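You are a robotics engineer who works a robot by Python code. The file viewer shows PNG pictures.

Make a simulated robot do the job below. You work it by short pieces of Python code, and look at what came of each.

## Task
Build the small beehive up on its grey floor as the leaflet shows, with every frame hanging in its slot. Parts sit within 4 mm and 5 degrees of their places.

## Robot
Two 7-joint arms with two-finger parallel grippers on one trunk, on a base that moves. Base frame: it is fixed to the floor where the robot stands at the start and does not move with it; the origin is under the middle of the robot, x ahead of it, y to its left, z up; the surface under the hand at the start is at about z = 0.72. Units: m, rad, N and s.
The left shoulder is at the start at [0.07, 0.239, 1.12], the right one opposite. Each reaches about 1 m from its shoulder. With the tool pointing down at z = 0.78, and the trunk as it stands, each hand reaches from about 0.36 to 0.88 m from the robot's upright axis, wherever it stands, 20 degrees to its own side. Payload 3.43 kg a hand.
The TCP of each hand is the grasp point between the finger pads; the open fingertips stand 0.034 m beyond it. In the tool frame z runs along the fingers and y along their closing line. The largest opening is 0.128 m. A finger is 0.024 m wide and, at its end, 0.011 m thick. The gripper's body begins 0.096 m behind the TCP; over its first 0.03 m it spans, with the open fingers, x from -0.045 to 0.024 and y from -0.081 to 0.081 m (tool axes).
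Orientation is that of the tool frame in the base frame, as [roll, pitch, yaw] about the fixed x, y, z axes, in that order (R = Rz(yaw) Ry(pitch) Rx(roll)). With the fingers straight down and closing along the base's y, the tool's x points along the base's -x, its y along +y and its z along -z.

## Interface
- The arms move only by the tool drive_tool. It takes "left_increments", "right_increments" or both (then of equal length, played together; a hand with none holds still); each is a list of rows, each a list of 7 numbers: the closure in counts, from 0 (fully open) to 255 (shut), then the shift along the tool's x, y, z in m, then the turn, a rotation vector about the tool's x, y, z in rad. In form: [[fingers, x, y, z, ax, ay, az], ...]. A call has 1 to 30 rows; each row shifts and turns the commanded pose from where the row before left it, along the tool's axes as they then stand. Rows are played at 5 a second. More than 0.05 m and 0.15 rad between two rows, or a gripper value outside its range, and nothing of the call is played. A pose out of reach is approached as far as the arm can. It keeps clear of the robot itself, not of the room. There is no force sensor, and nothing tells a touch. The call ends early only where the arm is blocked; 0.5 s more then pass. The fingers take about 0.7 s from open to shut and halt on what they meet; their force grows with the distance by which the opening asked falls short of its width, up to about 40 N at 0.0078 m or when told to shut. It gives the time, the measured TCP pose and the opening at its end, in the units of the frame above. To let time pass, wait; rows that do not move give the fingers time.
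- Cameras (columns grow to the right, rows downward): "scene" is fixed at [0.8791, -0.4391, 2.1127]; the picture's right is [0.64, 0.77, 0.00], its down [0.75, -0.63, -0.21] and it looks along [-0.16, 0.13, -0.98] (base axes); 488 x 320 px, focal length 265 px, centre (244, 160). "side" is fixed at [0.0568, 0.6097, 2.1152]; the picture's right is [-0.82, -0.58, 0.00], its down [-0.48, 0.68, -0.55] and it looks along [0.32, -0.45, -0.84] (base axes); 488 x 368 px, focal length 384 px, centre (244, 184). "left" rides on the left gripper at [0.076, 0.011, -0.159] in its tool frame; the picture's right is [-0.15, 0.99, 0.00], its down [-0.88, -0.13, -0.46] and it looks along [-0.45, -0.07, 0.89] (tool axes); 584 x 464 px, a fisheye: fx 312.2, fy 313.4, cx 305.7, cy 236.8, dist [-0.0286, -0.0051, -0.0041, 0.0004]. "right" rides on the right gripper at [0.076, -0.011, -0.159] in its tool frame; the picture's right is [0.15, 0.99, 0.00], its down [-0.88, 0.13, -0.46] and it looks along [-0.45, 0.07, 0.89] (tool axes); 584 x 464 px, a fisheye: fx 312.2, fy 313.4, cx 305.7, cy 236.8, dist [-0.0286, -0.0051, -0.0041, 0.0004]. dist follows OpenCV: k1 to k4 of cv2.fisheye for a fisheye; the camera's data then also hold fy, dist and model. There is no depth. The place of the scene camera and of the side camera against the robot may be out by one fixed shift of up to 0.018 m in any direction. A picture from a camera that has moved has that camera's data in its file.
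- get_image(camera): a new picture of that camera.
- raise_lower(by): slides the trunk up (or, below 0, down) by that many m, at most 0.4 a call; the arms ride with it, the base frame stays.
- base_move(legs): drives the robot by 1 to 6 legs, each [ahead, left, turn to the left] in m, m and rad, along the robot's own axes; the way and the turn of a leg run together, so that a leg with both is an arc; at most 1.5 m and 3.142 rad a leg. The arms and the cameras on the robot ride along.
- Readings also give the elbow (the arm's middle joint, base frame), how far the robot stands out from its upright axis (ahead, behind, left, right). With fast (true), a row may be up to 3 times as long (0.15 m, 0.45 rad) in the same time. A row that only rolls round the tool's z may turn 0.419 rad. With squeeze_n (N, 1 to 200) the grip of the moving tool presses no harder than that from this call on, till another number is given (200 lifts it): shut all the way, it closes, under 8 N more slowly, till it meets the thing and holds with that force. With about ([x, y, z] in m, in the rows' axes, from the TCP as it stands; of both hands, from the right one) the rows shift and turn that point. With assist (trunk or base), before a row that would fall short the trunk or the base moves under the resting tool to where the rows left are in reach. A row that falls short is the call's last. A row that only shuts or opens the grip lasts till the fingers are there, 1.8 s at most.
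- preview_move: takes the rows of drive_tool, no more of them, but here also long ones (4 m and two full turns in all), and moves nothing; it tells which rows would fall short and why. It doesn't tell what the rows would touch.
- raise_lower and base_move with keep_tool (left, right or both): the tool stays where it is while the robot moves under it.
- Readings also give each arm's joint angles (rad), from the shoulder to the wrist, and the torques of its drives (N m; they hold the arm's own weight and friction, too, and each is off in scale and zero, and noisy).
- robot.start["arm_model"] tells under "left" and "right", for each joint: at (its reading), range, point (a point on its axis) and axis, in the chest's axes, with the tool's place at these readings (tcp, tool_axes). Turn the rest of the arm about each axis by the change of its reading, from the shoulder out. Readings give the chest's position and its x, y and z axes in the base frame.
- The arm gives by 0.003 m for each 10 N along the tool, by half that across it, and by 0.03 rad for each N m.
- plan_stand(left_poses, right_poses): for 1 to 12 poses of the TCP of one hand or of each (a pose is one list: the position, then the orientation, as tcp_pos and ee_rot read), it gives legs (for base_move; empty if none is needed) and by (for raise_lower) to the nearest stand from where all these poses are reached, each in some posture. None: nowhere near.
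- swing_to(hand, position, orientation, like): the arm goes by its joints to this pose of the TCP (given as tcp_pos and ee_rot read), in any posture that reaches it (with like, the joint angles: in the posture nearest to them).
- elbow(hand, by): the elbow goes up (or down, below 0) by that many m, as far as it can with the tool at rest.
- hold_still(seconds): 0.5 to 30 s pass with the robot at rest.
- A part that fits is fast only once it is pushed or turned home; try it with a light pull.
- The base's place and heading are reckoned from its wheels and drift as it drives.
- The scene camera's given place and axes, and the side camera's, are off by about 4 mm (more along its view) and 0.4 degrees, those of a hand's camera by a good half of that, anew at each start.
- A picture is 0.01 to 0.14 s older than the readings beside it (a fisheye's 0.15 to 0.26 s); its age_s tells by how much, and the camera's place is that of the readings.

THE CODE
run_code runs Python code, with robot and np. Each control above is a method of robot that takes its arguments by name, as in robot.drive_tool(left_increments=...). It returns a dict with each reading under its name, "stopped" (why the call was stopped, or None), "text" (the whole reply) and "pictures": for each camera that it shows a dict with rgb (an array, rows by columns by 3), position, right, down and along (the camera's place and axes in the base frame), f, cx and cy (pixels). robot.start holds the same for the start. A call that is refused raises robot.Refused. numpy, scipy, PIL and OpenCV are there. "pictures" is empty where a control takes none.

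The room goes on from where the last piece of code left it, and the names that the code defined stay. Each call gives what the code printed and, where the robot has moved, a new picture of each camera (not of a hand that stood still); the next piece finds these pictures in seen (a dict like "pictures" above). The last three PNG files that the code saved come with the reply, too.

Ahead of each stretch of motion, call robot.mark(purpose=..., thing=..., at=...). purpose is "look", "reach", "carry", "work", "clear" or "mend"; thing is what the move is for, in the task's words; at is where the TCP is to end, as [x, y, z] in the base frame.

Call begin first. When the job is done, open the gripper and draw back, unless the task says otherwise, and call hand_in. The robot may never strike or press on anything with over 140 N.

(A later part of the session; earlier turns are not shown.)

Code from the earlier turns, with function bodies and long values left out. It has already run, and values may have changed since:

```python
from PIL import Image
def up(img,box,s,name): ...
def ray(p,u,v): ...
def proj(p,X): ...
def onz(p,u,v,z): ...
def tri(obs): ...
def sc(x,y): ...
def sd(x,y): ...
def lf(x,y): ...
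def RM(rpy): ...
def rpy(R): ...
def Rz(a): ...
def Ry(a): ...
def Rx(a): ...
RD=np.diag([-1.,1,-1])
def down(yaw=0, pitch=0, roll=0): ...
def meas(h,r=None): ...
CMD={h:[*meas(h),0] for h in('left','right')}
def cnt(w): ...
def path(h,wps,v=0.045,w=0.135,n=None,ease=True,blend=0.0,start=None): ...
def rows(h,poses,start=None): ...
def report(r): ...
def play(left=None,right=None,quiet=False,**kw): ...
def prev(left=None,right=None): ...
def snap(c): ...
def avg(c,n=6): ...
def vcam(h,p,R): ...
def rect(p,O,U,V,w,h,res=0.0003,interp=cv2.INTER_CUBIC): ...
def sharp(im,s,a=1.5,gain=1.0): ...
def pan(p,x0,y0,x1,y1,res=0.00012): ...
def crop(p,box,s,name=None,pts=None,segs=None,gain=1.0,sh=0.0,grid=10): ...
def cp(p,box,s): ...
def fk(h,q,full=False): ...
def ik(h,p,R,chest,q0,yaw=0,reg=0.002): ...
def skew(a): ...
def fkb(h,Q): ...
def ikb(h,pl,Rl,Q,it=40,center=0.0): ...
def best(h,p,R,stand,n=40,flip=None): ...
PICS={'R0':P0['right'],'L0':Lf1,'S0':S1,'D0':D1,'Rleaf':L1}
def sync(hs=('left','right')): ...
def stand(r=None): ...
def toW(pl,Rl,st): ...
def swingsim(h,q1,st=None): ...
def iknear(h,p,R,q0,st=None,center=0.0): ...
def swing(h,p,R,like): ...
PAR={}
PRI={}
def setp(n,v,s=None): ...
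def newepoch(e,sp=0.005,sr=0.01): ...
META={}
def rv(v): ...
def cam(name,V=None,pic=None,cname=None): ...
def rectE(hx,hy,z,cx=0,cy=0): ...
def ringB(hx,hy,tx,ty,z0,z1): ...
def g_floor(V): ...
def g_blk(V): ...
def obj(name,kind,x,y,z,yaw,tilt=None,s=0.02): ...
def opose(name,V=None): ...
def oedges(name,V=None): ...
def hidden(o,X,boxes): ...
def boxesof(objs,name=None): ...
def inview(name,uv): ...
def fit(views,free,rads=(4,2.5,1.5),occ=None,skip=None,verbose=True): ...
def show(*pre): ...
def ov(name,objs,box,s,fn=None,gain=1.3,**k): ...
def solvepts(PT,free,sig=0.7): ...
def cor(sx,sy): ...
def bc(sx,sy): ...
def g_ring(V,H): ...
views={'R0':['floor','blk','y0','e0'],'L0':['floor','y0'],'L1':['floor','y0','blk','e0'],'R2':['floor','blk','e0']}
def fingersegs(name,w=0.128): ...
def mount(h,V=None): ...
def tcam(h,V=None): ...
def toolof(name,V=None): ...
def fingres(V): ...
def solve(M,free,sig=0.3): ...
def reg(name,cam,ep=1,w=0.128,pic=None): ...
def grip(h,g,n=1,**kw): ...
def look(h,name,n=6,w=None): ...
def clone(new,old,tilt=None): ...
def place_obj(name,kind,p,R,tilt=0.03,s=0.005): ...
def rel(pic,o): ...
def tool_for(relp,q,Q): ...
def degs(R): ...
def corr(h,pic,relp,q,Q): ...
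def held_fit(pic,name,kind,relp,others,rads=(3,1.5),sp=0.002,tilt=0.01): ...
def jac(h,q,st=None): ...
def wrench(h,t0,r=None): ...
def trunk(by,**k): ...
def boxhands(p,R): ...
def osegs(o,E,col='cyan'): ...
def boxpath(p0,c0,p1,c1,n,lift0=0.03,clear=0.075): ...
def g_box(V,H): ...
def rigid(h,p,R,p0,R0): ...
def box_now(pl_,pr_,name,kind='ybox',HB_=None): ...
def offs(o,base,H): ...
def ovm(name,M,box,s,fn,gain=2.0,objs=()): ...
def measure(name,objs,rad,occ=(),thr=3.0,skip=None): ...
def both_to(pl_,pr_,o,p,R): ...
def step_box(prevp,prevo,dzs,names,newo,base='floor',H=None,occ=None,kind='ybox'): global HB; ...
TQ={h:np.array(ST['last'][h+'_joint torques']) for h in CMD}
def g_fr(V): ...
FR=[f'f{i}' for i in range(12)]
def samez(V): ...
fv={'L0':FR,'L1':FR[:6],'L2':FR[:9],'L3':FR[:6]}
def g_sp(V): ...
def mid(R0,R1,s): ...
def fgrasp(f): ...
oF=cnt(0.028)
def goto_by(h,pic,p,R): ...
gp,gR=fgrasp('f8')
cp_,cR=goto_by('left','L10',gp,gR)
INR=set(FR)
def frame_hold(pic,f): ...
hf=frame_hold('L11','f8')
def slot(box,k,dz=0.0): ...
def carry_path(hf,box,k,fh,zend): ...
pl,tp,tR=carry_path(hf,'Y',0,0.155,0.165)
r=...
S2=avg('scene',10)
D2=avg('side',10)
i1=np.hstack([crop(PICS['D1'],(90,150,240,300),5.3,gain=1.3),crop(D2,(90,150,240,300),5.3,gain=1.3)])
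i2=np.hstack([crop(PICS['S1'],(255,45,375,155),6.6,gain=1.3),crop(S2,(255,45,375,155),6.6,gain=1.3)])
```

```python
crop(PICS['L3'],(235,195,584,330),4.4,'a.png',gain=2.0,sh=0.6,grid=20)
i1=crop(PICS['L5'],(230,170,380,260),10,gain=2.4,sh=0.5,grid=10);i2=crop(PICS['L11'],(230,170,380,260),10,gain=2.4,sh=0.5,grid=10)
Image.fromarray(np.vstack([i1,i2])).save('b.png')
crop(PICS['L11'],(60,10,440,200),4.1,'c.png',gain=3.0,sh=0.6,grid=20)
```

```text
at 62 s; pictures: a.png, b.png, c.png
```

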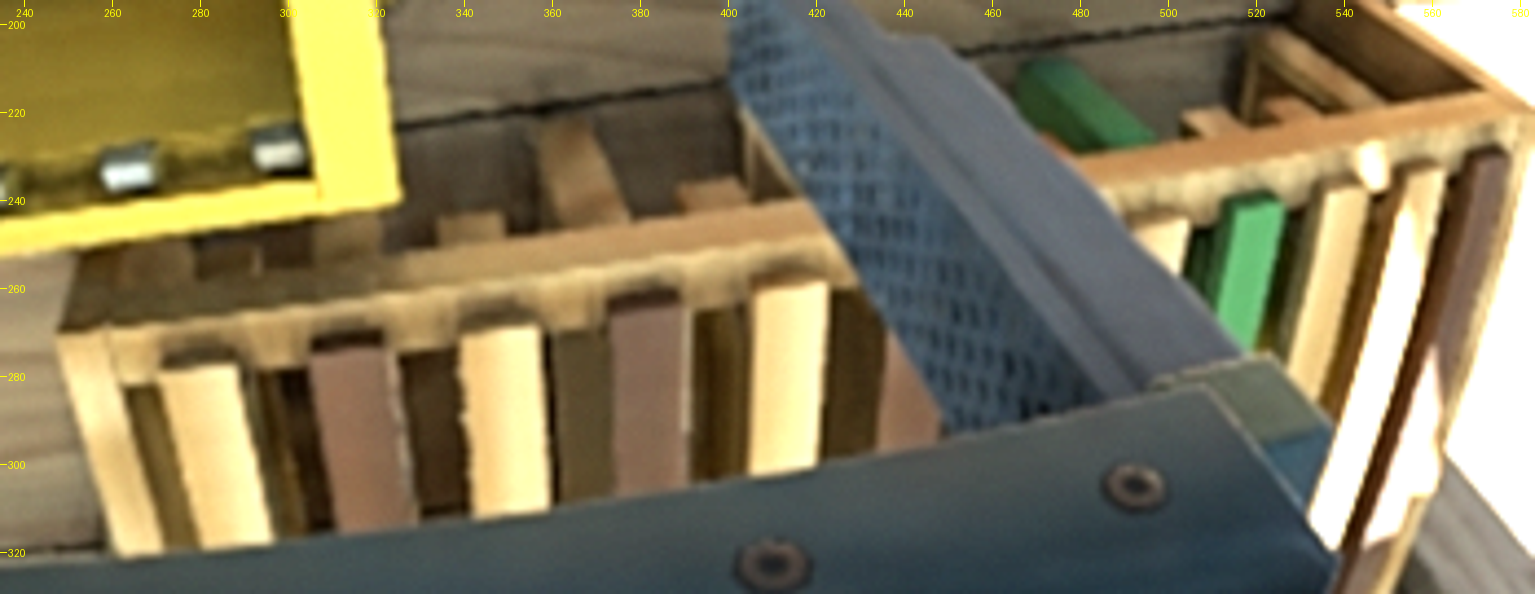

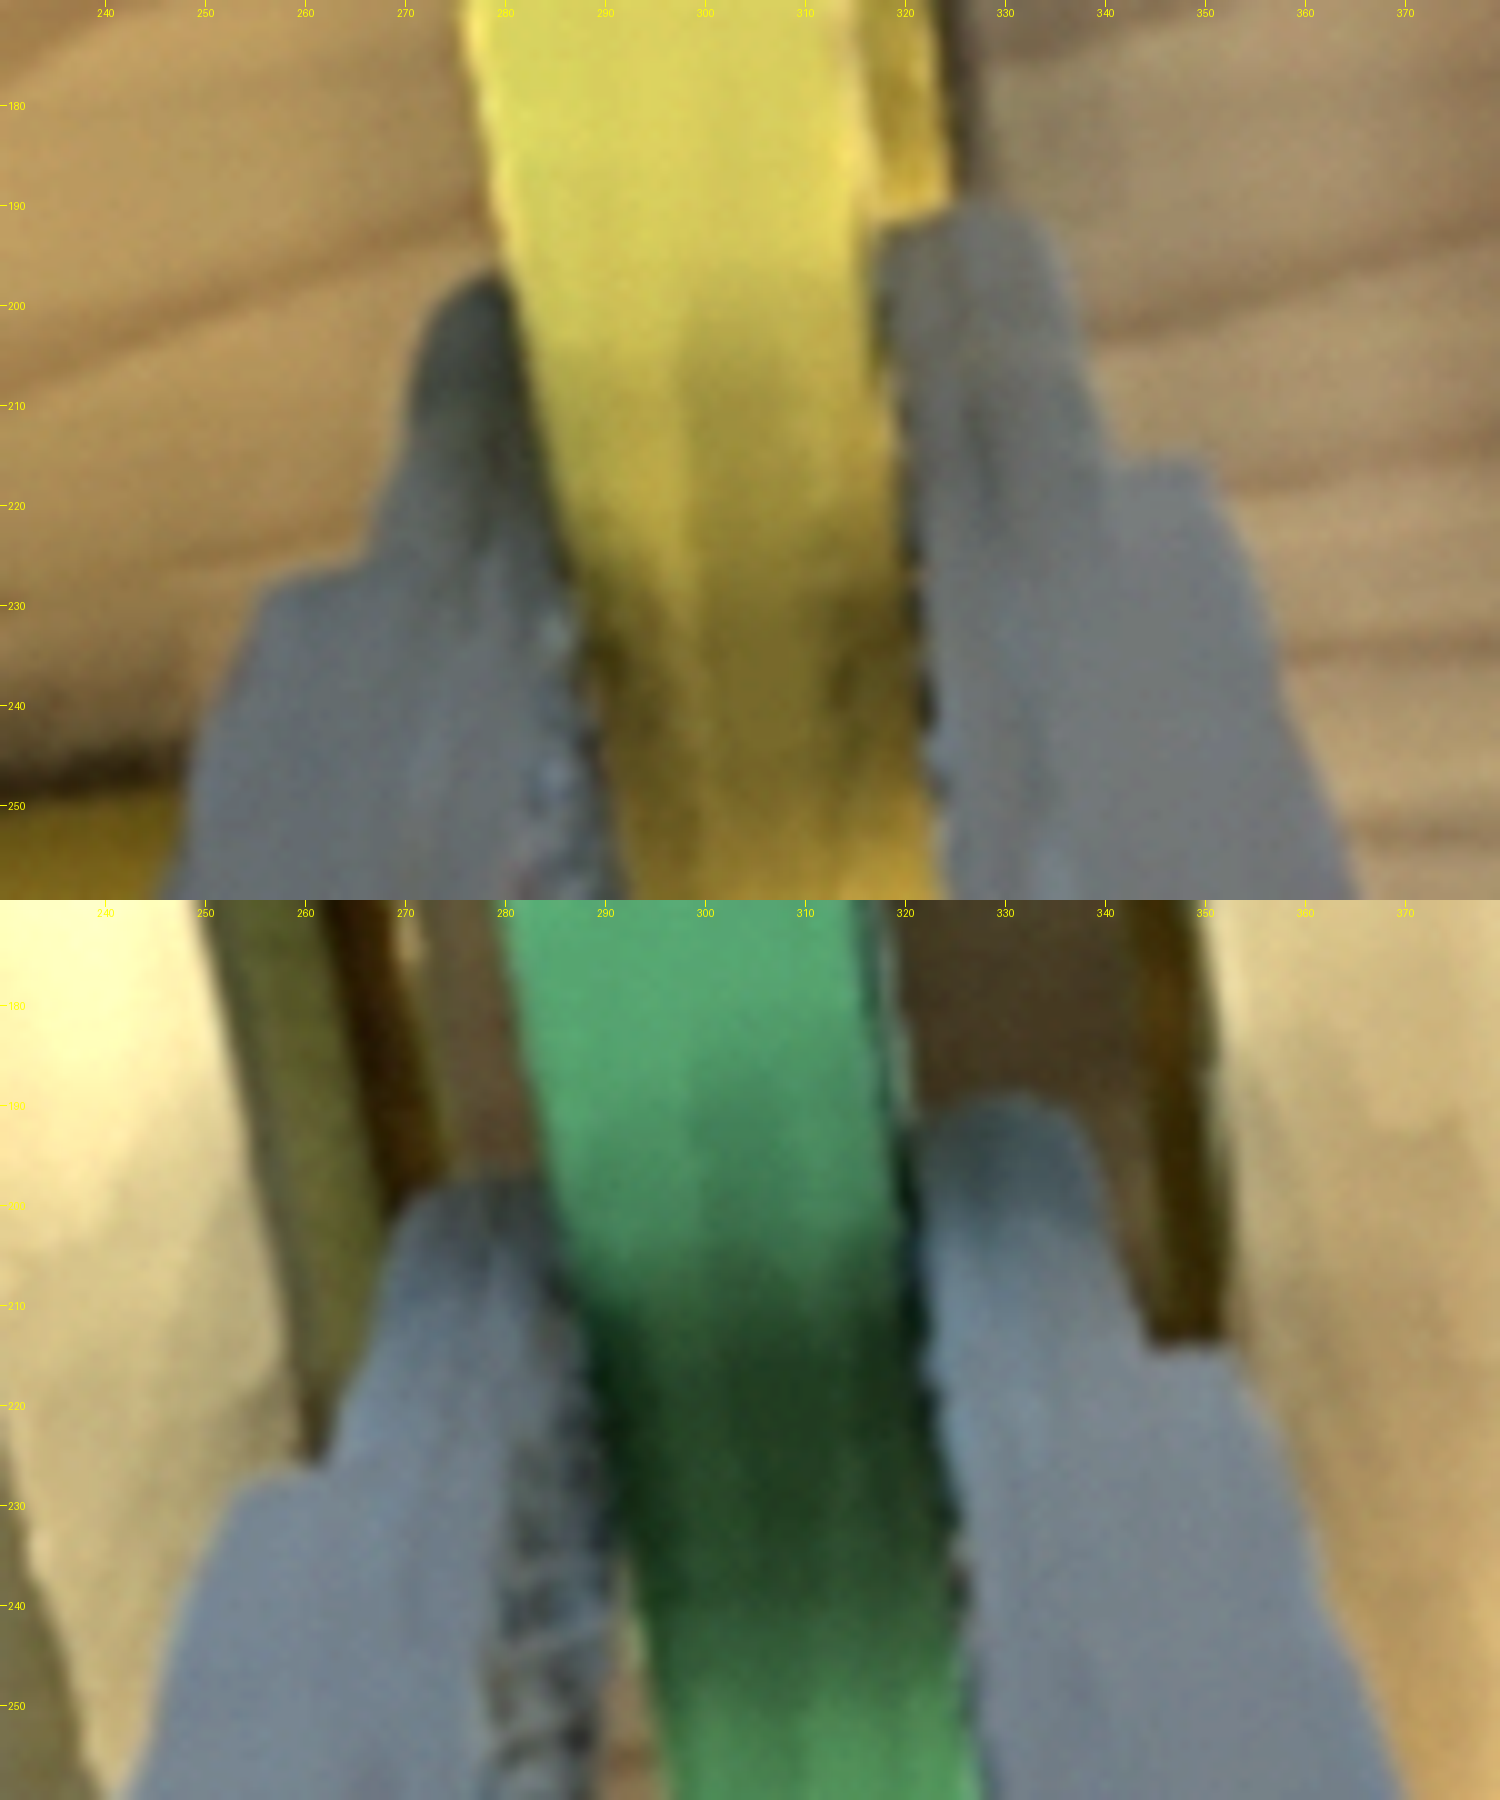

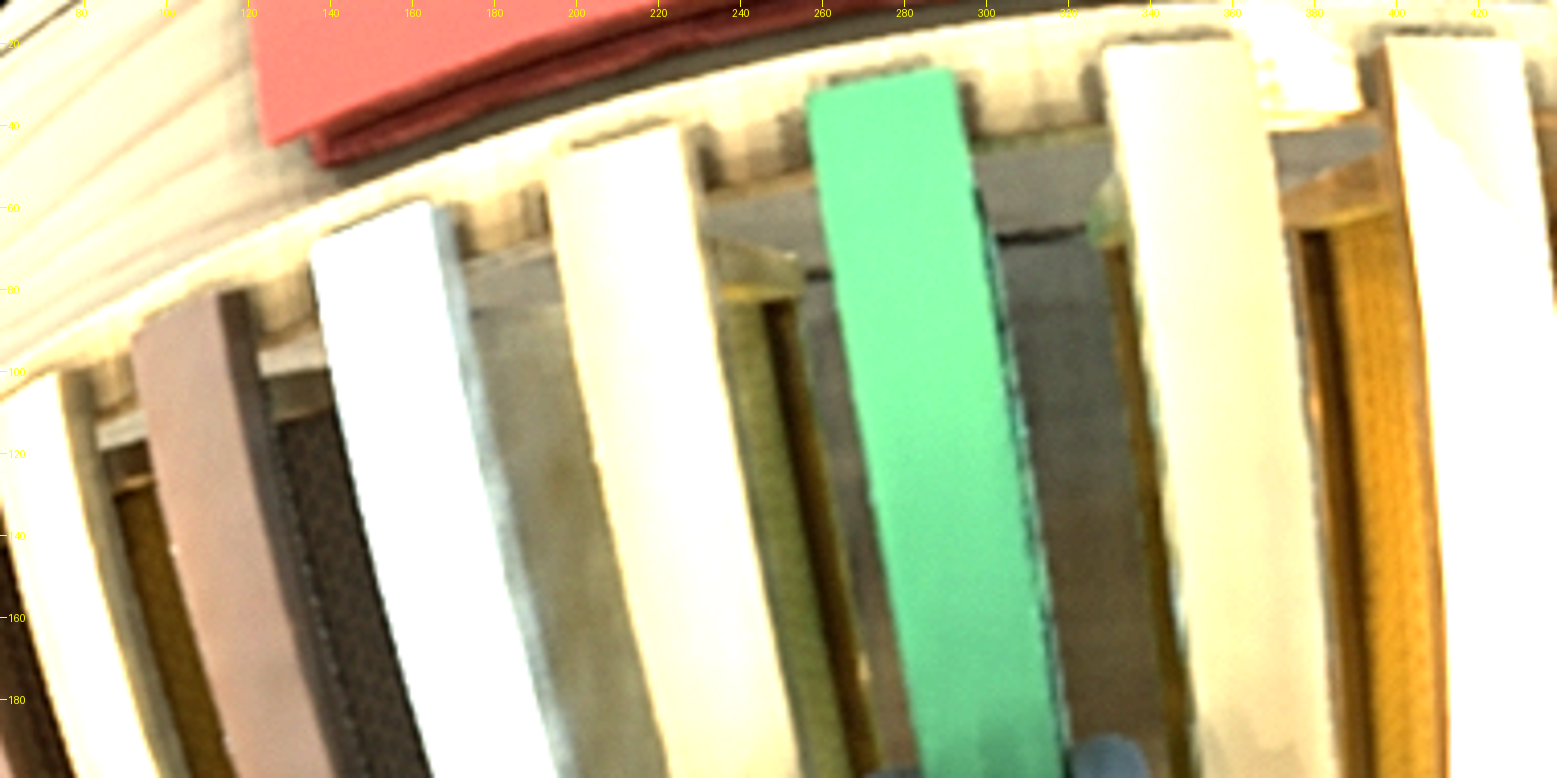

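```python
print(sorted({x[0] for x in rows('left',pl)}))
def sidesegs(f,s,items):
    hx=PAR['fL']/2
    return sum([osegs(f,[((-hx+x0,s*y,-z),(hx-x0,s*y,-z))],col) for y,z,x0,col in items],[])
it=[(0.010,0,0,'red'),(0.010,0.012,0,'cyan')]
S_=sidesegs('f5',1,it)+sidesegs('f6',1,it)+sidesegs('f4',1,it)+sidesegs('f3',1,it)+sidesegs('f7',1,it+[(0.01,0.085,0.015,'lime')])
crop(cam('L11'),(20,35,280,190),6,'a.png',segs=S_,gain=2.6,sh=0.6,grid=20)
S_=sidesegs('f9',-1,it+[(0.01,0.085,0.015,'lime')])+sidesegs('f10',-1,it)+sidesegs('f11',-1,it)
crop(cam('L11'),(310,10,530,170),7,'b.png',segs=S_,gain=2.2,sh=0.6,grid=20)
S_=[]
for f,hh in(('f0',0.085),('f1',0.15),('f2',0.085),('f3',0.15),('f4',0.085),('f5',0.15),('f8',0.15),('f11',0.15),('f9',0.085),('f10',0.085)):
    S_+=osegs(f,[((-0.1,-0.01,-hh),(-0.1,0.01,-hh)),((-0.1,-0.01,-hh),(-0.1,-0.01,-0.03)),((-0.1,0.01,-hh),(-0.1,0.01,-0.03))],'red')
crop(cam('L5'),(330,235,584,330),6,'c.png',segs=S_,gain=2.6,sh=0.6,grid=20)
i3=crop(cam('L3'),(300,190,554,270),6,segs=S_,gain=2.2,sh=0.6,grid=20)
Image.fromarray(np.vstack([np.array(Image.open('c.png')),i3])).save('c.png')
```

```text
[255]
at 62 s; pictures: a.png, b.png, c.png
```

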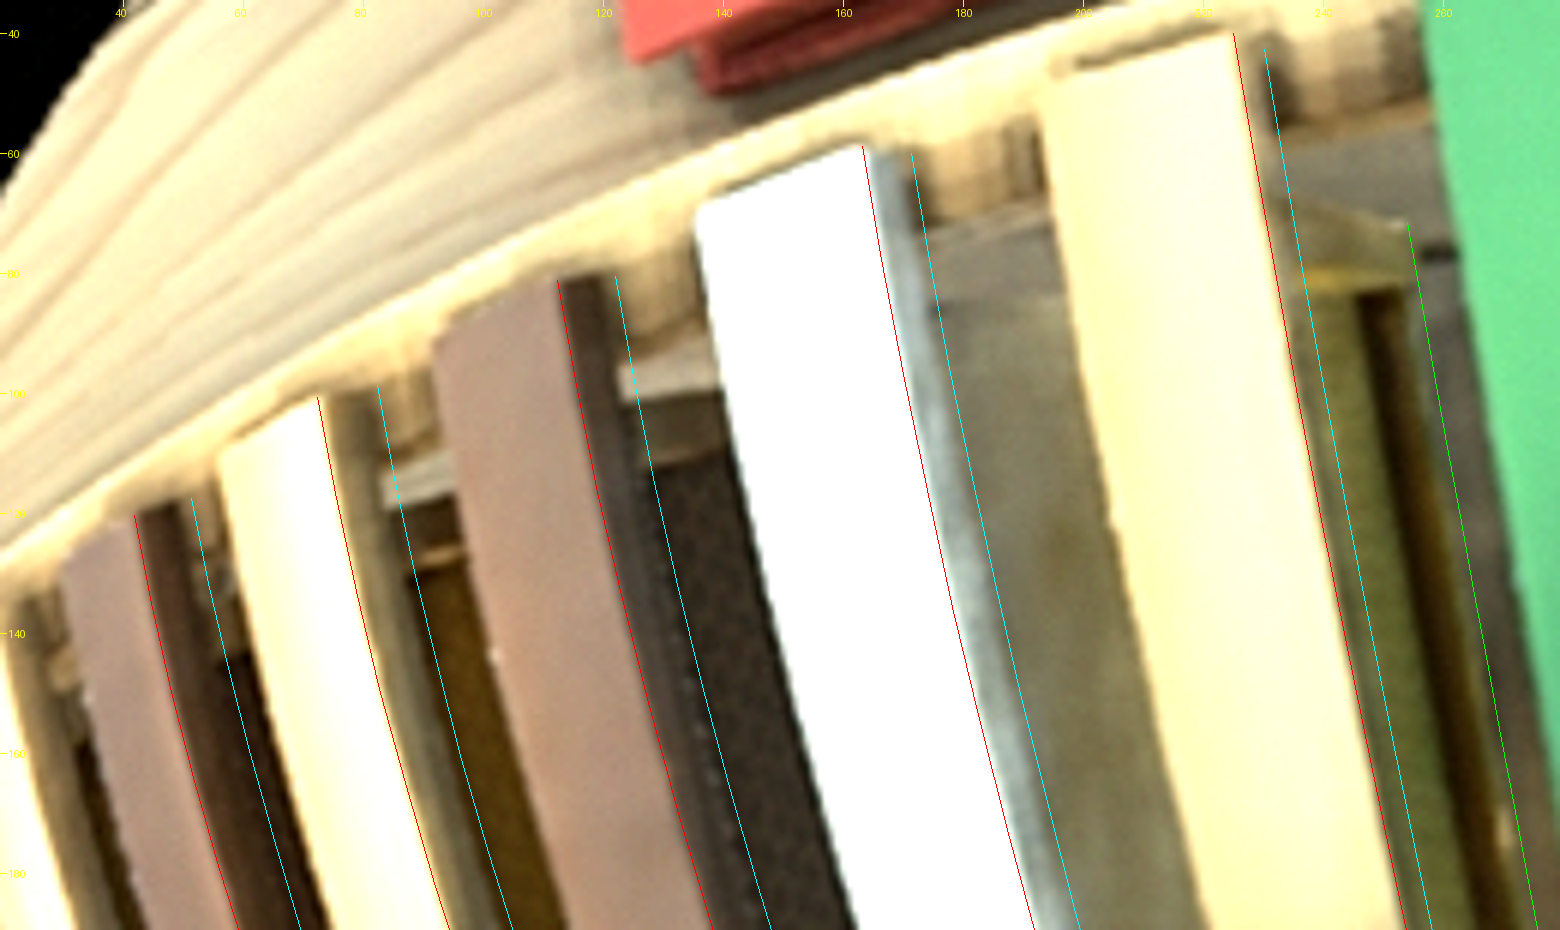

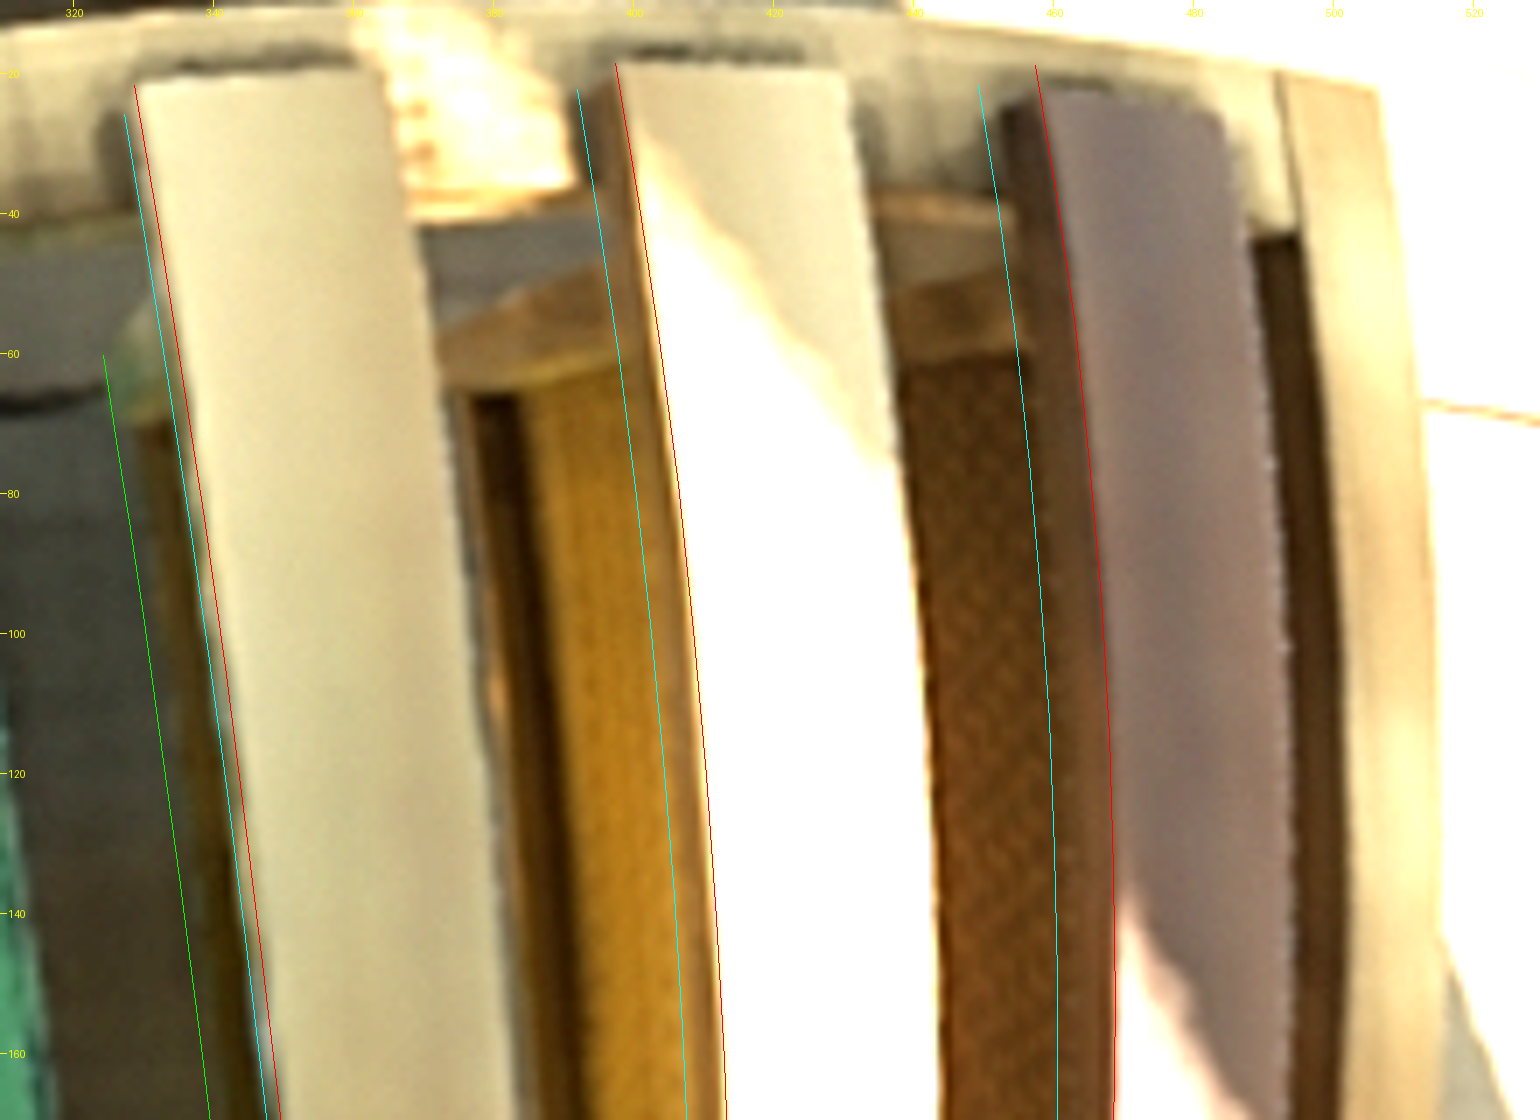

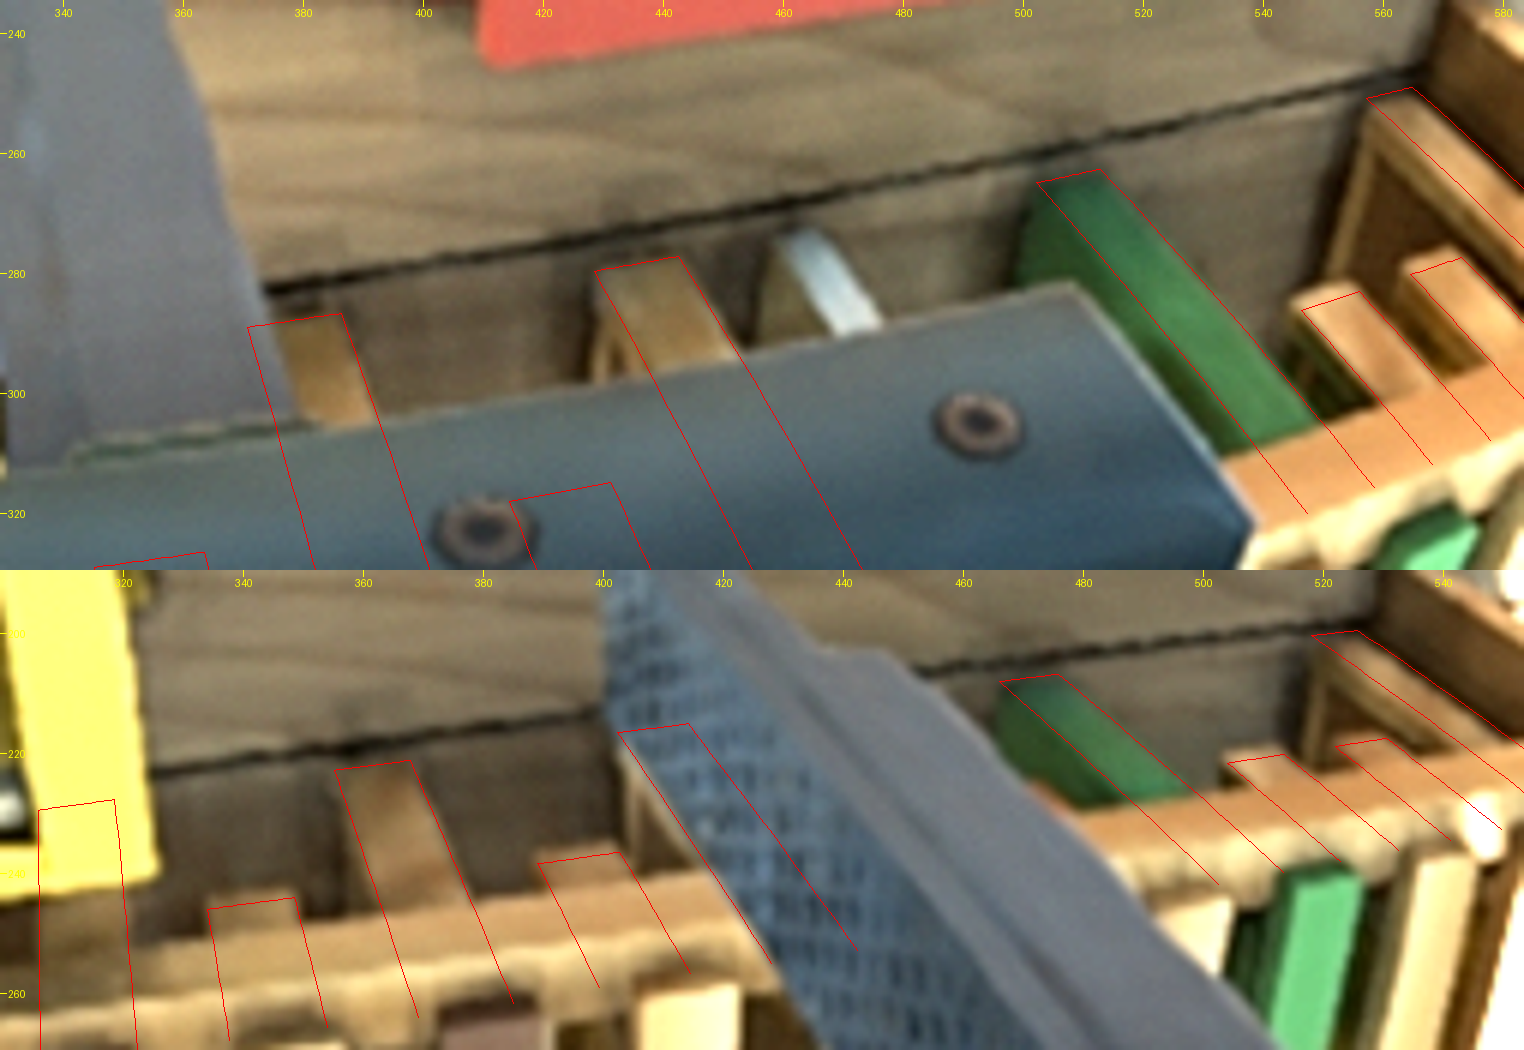

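```python
views['L12']=['Y']
fit({'L12':['Y','floor']},['pic.','Y.'],rads=(3,1.5));show('Y.');offs('Y','floor',0.16)
gp,gR=fgrasp('f8');gp=gp+[0,-0.008,0];gR=Rz(np.radians(-1.5))@gR
pL,RL,_=CMD['left']
wl=[([0.575,-0.22,1.09],mid(RL,gR,0.33),oF),([0.61,0.05,1.04],mid(RL,gR,0.8),oF),(gp+[0,0,0.08],gR,oF),(gp+[0,0,0.04],gR,oF)]
robot.mark(purpose='mend',thing='green frame',at=gp.tolist())
r=play(left=path('left',wl,blend=0.8));look('left','L13')
oth=[f for f in FR if f not in('f8',)]
fit({'L13':oth[2:]},['pic.'],rads=(4,2,1.5))
ov('L13',oth,(100,0,500,340),3.8,'a.png')
```

```text
{'L12/Y': (641, 0.16), 'L12/floor': (5, 0.24)}
Y.x=487.6(0.5) Y.y=-495.4(0.8) Y.z=931.2(0.8) Y.c=17.65(0.11)
Y top [  0.5   1.1 160.4] bottom [0.5 1.1 0.4] rot [ 0.    0.   -0.47]
left p [0.6713 0.2844 0.9404] err mm [ 1.2 -2.2  2.8] rot err deg [-0.03 -0.    0.  ] w 0.0282 q [1.503, 1.199, -1.717, 1.3, 1.602, -1.358, 0.298] tq [17.42, 2.43, 10.97, 0.04, 0.18, 0.24, -0.26]
right p [ 0.5301 -0.8276  1.0095] err mm [ 1.8  1.8 -0.6] rot err deg [ 0.23  0.04 -0.14] w 0.0457 q [1.567, 1.028, -1.613, 1.414, 1.578, -1.524, 1.735] tq [20.32, 0.49, 8.5, 0.48, -0.17, -0.03, 0.05]
t 67.3 stopped None chest [-0.0151, -0.2282, 1.2653] base [-0.0219, -0.228, -0.177]
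{'L13/f2': (154, 0.16), 'L13/f3': (150, 0.08), 'L13/f4': (140, 0.1), 'L13/f5': (107, 0.2), 'L13/f6': (97, 0.16), 'L13/f7': (107, 0.41), 'L13/f9': (87, 0.23), 'L13/f10': (125, 0.1), 'L13/f11': (164, 0.23)}
at 67 s; pictures: scene, left, side, a.png
```

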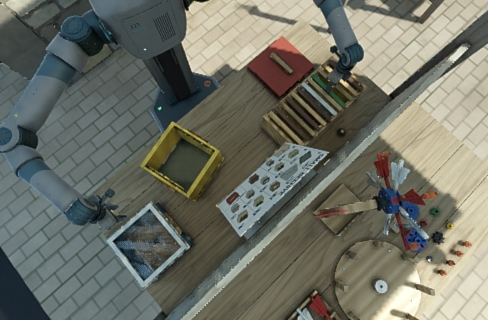

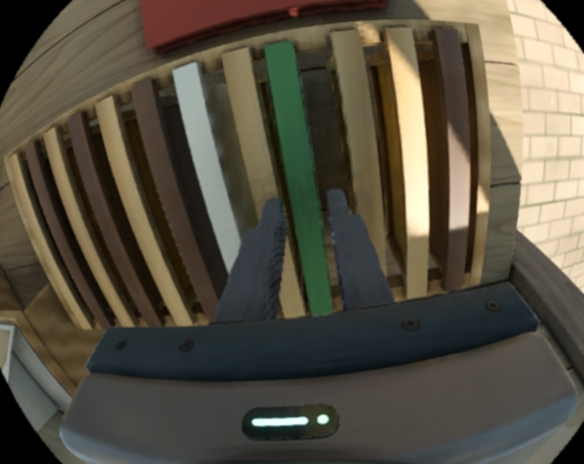

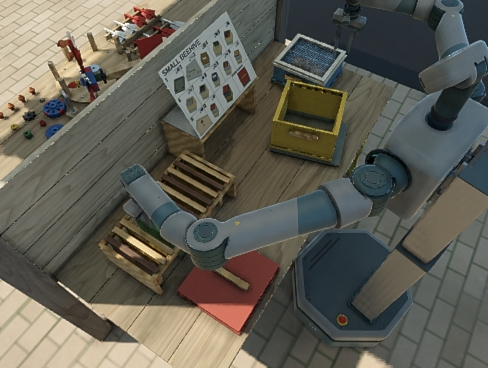

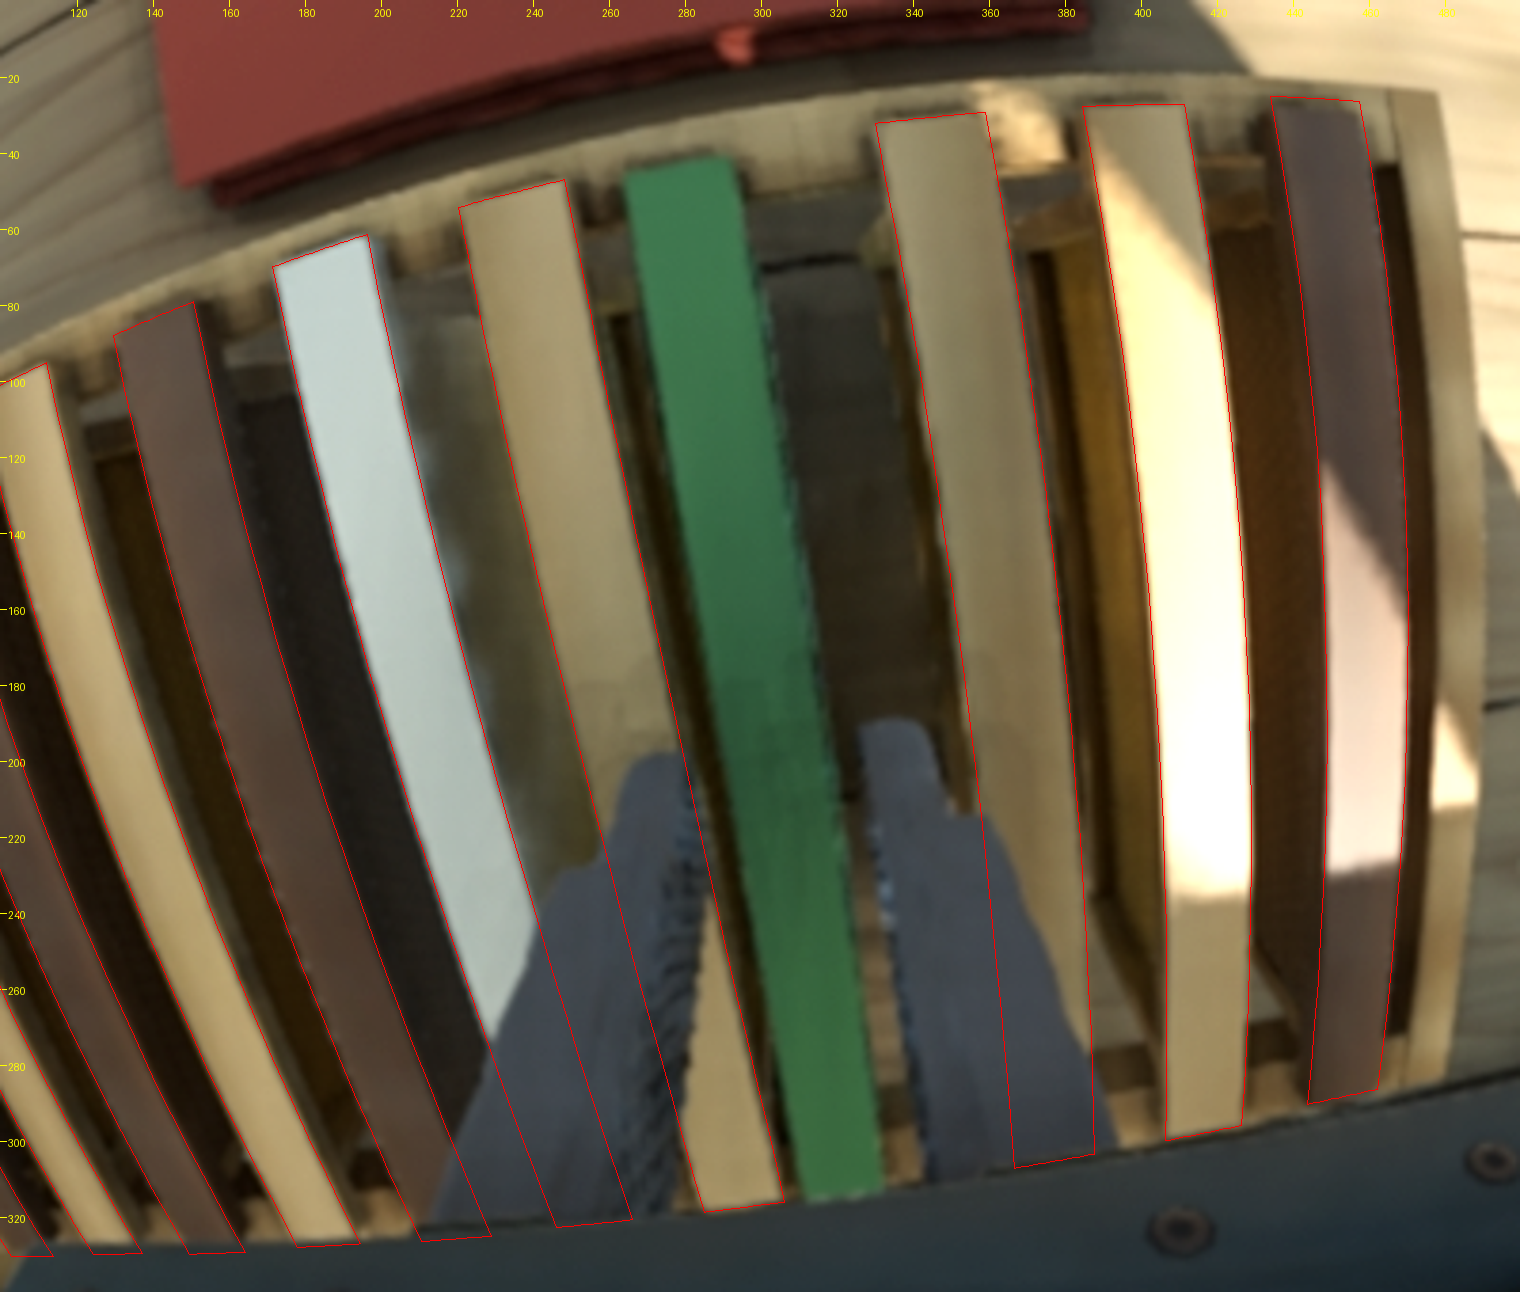

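```python
obj('f8','fr',0.673,0.2845,0.8817,1.0,s=0.004);PRI['f8.z']=(0.8817,0.0002)
fit({'L13':['f8']},['f8.'],rads=(4,2,1.2),occ={'L13':['f7']});show('f8.');INR.add('f8')
p8,R8=opose('f8')
top=p8+R8@[0.008,0,0.034]
cp_,cR=goto_by('left','L13',top,down(2.0));print(cp_-CMD['left'][0])
robot.mark(purpose='mend',thing='green frame',at=(top+[0,0.01,0]).tolist())
r=play(left=[(cp_+[0,0,0.014],cR,255),(cp_+[0,0,0.007],cR,255),(cp_+[0,0,0.003],cR,255)],quiet=True)
TQ['left']=np.array(r['left_joint torques'])
r=play(left=[(cp_-[0,0,0.000],cR,255),(cp_-[0,0,0.002],cR,255)]);print(wrench('left',TQ['left']))
look('left','L14');fit({'L14':oth[2:]},['pic.'],rads=(4,2,1.5),verbose=False);print('tool above bar',(toolof('L14')[0]-p8)*1e3)
```

```text
{'L13/f8': (124, 0.31)}
f8.x=672.3(0.2) f8.y=283.7(0.1) f8.z=881.7(0.2) f8.c=1.08(0.09)
[ 0.0084 -0.002  -0.0261]
left p [0.6781 0.2823 0.9128] err mm [-0.4 -2.3  3.3] rot err deg [ 0.05  0.13 -0.03] w 0.0 q [1.449, 1.169, -1.716, 1.25, 1.606, -1.309, 0.291] tq [13.26, 1.55, 8.47, 0.0, 0.42, 0.54, -0.34]
right p [ 0.5296 -0.8279  1.0097] err mm [ 1.3  1.5 -0.4] rot err deg [ 0.23  0.04 -0.14] w 0.0457 q [1.567, 1.028, -1.613, 1.412, 1.578, -1.524, 1.735] tq [20.18, 0.36, 8.25, 0.41, -0.18, 0.08, 0.02]
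t 68.8 stopped None chest [-0.0159, -0.2289, 1.2649] base [-0.0219, -0.228, -0.177]
[0.38 0.81 8.01 0.14 0.18 0.05]
tool above bar [ 5.3095 -0.3857 33.764 ]
at 69 s; pictures: scene, left, side
```

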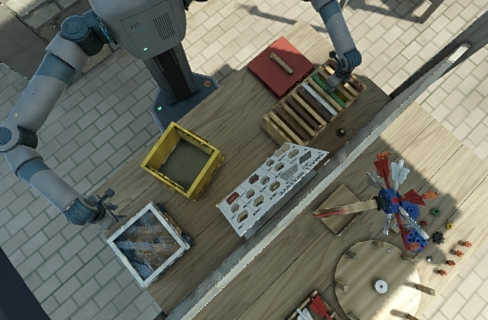

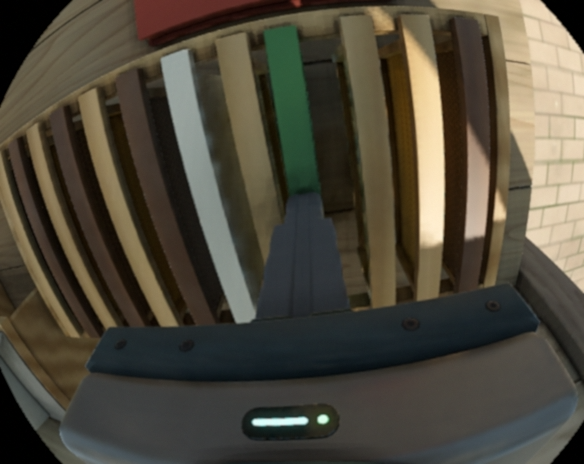

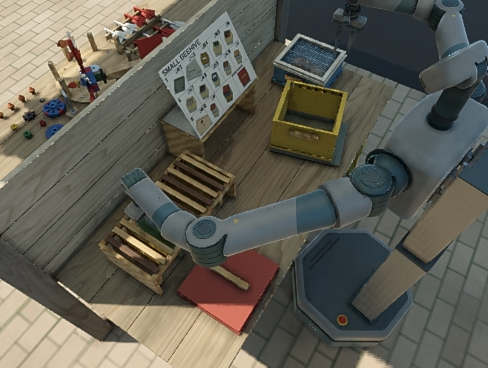

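```python
p0,R0,_=CMD['left'];ey=Rz(np.radians(2.6))[:,1];R1=Rz(np.radians(0.6))@R0
oF=cnt(0.029)
r=play(left=[(p0+0.004*ey,R0,255),(p0+0.008*ey,mid(R0,R1,0.5),255),(p0+0.012*ey,R1,255),(p0+0.013*ey,R1,255),(p0+0.013*ey+[0,0,0.007],R1,255),(p0+0.012*ey+[-0.004,0,0.012],R1,oF)])
look('left','L15');fit({'L15':oth[2:]},['pic.'],rads=(4,2,1.5),verbose=False)
obj('f8','fr',0.672,0.294,0.8817,2.0,s=0.004);PRI['f8.z']=(0.8817,0.0002)
fit({'L15':['f8']},['f8.'],rads=(6,3,1.2),occ={'L15':['f7']});show('f8.')
ov('L15',FR,(100,0,500,340),3,'a.png')
```

```text
left p [0.6724 0.2967 0.9216] err mm [-1.6  0.1  0.1] rot err deg [-0.19  0.01 -0.29] w 0.0291 q [1.454, 1.196, -1.7, 1.253, 1.607, -1.326, 0.274] tq [16.64, 3.4, 10.92, -0.02, 0.21, 0.32, -0.25]
right p [ 0.5304 -0.8275  1.0096] err mm [ 2.1  1.9 -0.5] rot err deg [ 0.11  0.04 -0.14] w 0.0457 q [1.567, 1.028, -1.613, 1.412, 1.578, -1.524, 1.735] tq [20.07, 0.8, 8.45, 0.88, -0.18, -0.01, 0.09]
t 70.7 stopped None chest [-0.0146, -0.2304, 1.2646] base [-0.0219, -0.228, -0.177]
{'L15/f8': (147, 0.24)}
f8.x=668.8(0.1) f8.y=295.5(0.1) f8.z=881.7(0.2) f8.c=-1.54(0.08)
at 71 s; pictures: scene, left, side, a.png
```

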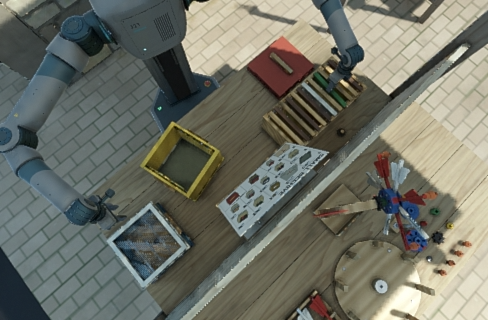

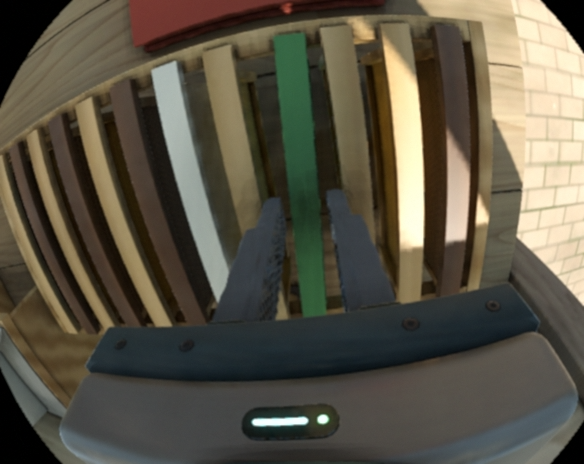

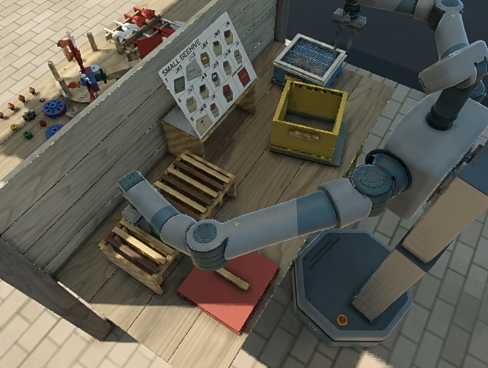

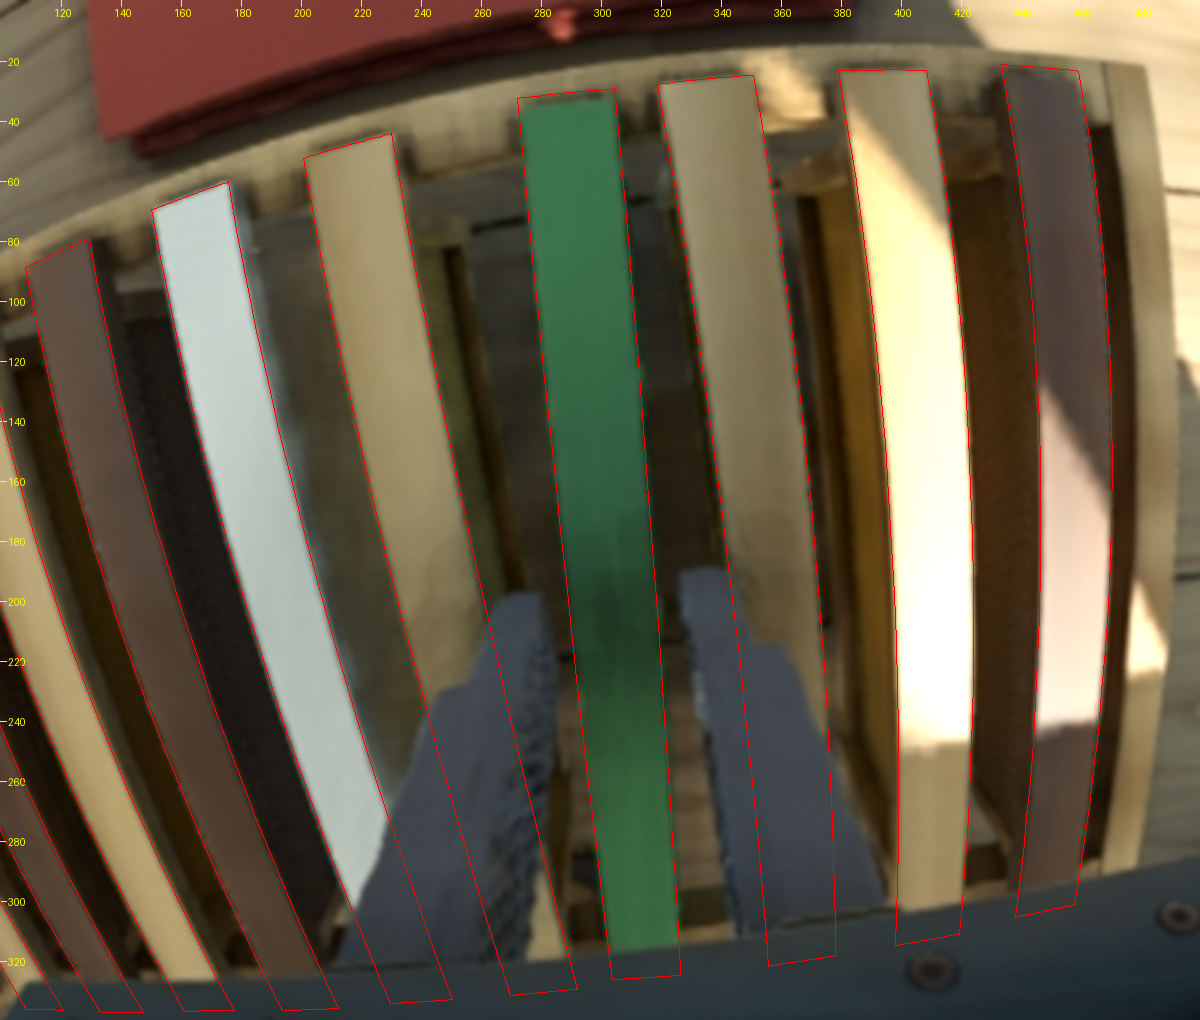

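```python
PAR['f8.x']+=0.0015
fit({'L15':['f8']},['f8.'],rads=(2.5,1.2),occ={'L15':['f7']});show('f8.')
FD=0.007
gp,gR=fgrasp('f8');cp_,cR=goto_by('left','L15',gp,gR);print(cp_-CMD['left'][0],degs(cR@CMD['left'][1].T))
robot.mark(purpose='reach',thing='green frame',at=gp.tolist())
r=play(left=[(cp_+[0,0,0.030],cR,oF),(cp_+[0,0,0.019],cR,oF),(cp_+[0,0,0.007],cR,oF),(cp_,cR,oF)],quiet=True)
TQ['left']=np.array(r['left_joint torques'])
r=grip('left',255);print(wrench('left',TQ['left']))
look('left','L16')
hf=frame_hold('L16','f8')
robot.mark(purpose='carry',thing='green frame',at=slot('Y',0)[0].tolist())
R1=Rz(np.radians(2.6)-PAR['hf.c'])@cR
r=play(left=[(cp_+[0,0,0.004],cR,255),(cp_+[0,0,0.010],mid(cR,R1,0.5),255),(cp_+[0,0,0.016],R1,255)]);print(wrench('left',TQ['left']))
look('left','L17')
Image.fromarray(np.hstack([crop(PICS[n],(220,10,380,330),4.5,gain=2.0,sh=0.5,grid=20) for n in('L16','L17')])).save('a.png')
```

```text
{'L15/f8': (146, 0.25)}
f8.x=671.0(0.2) f8.y=295.4(0.1) f8.z=881.7(0.2) f8.c=-1.54(0.08)
[-0.0017 -0.0011 -0.035 ] [ 0.18 -0.   -3.75]
left p [0.6711 0.2955 0.8853] err mm [-1.2 -0.  -1.2] rot err deg [-0.01 -0.04  0.02] w 0.0212 q [1.429, 1.171, -1.765, 1.227, 1.627, -1.243, 0.208] tq [17.53, 3.78, 10.24, -0.64, 0.24, 0.28, -0.28]
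right p [ 0.5301 -0.8275  1.0097] err mm [ 1.8  1.9 -0.4] rot err deg [ 0.11  0.04 -0.14] w 0.0457 q [1.571, 1.028, -1.613, 1.414, 1.58, -1.529, 1.735] tq [19.96, 0.25, 8.25, 0.15, -0.2, -0.01, 0.05]
t 72.4 stopped None chest [-0.0149, -0.2305, 1.2624] base [-0.0219, -0.228, -0.177]
[ 3.52  0.67 -2.02 -0.27  0.8  -0.04]
hold [1.  0.2 5. ] [0.12 0.02 0.03]
left p [0.6707 0.2947 0.902 ] err mm [-1.6 -0.8 -0.5] rot err deg [-0.07  0.19 -0.13] w 0.0212 q [1.454, 1.185, -1.754, 1.251, 1.62, -1.279, 0.283] tq [18.04, 2.26, 10.93, -0.66, 0.29, 0.24, -0.32]
right p [ 0.5302 -0.8274  1.0097] err mm [ 1.9  2.  -0.4] rot err deg [ 0.11  0.04 -0.14] w 0.0457 q [1.571, 1.028, -1.613, 1.414, 1.58, -1.529, 1.735] tq [20.41, 0.72, 8.43, 0.45, -0.18, -0.03, 0.06]
t 73.6 stopped None chest [-0.0147, -0.2304, 1.2624] base [-0.0219, -0.228, -0.177]
[-0.67  1.09 -2.4  -0.31 -0.24 -0.  ]
at 74 s; pictures: scene, left, side, a.png
```

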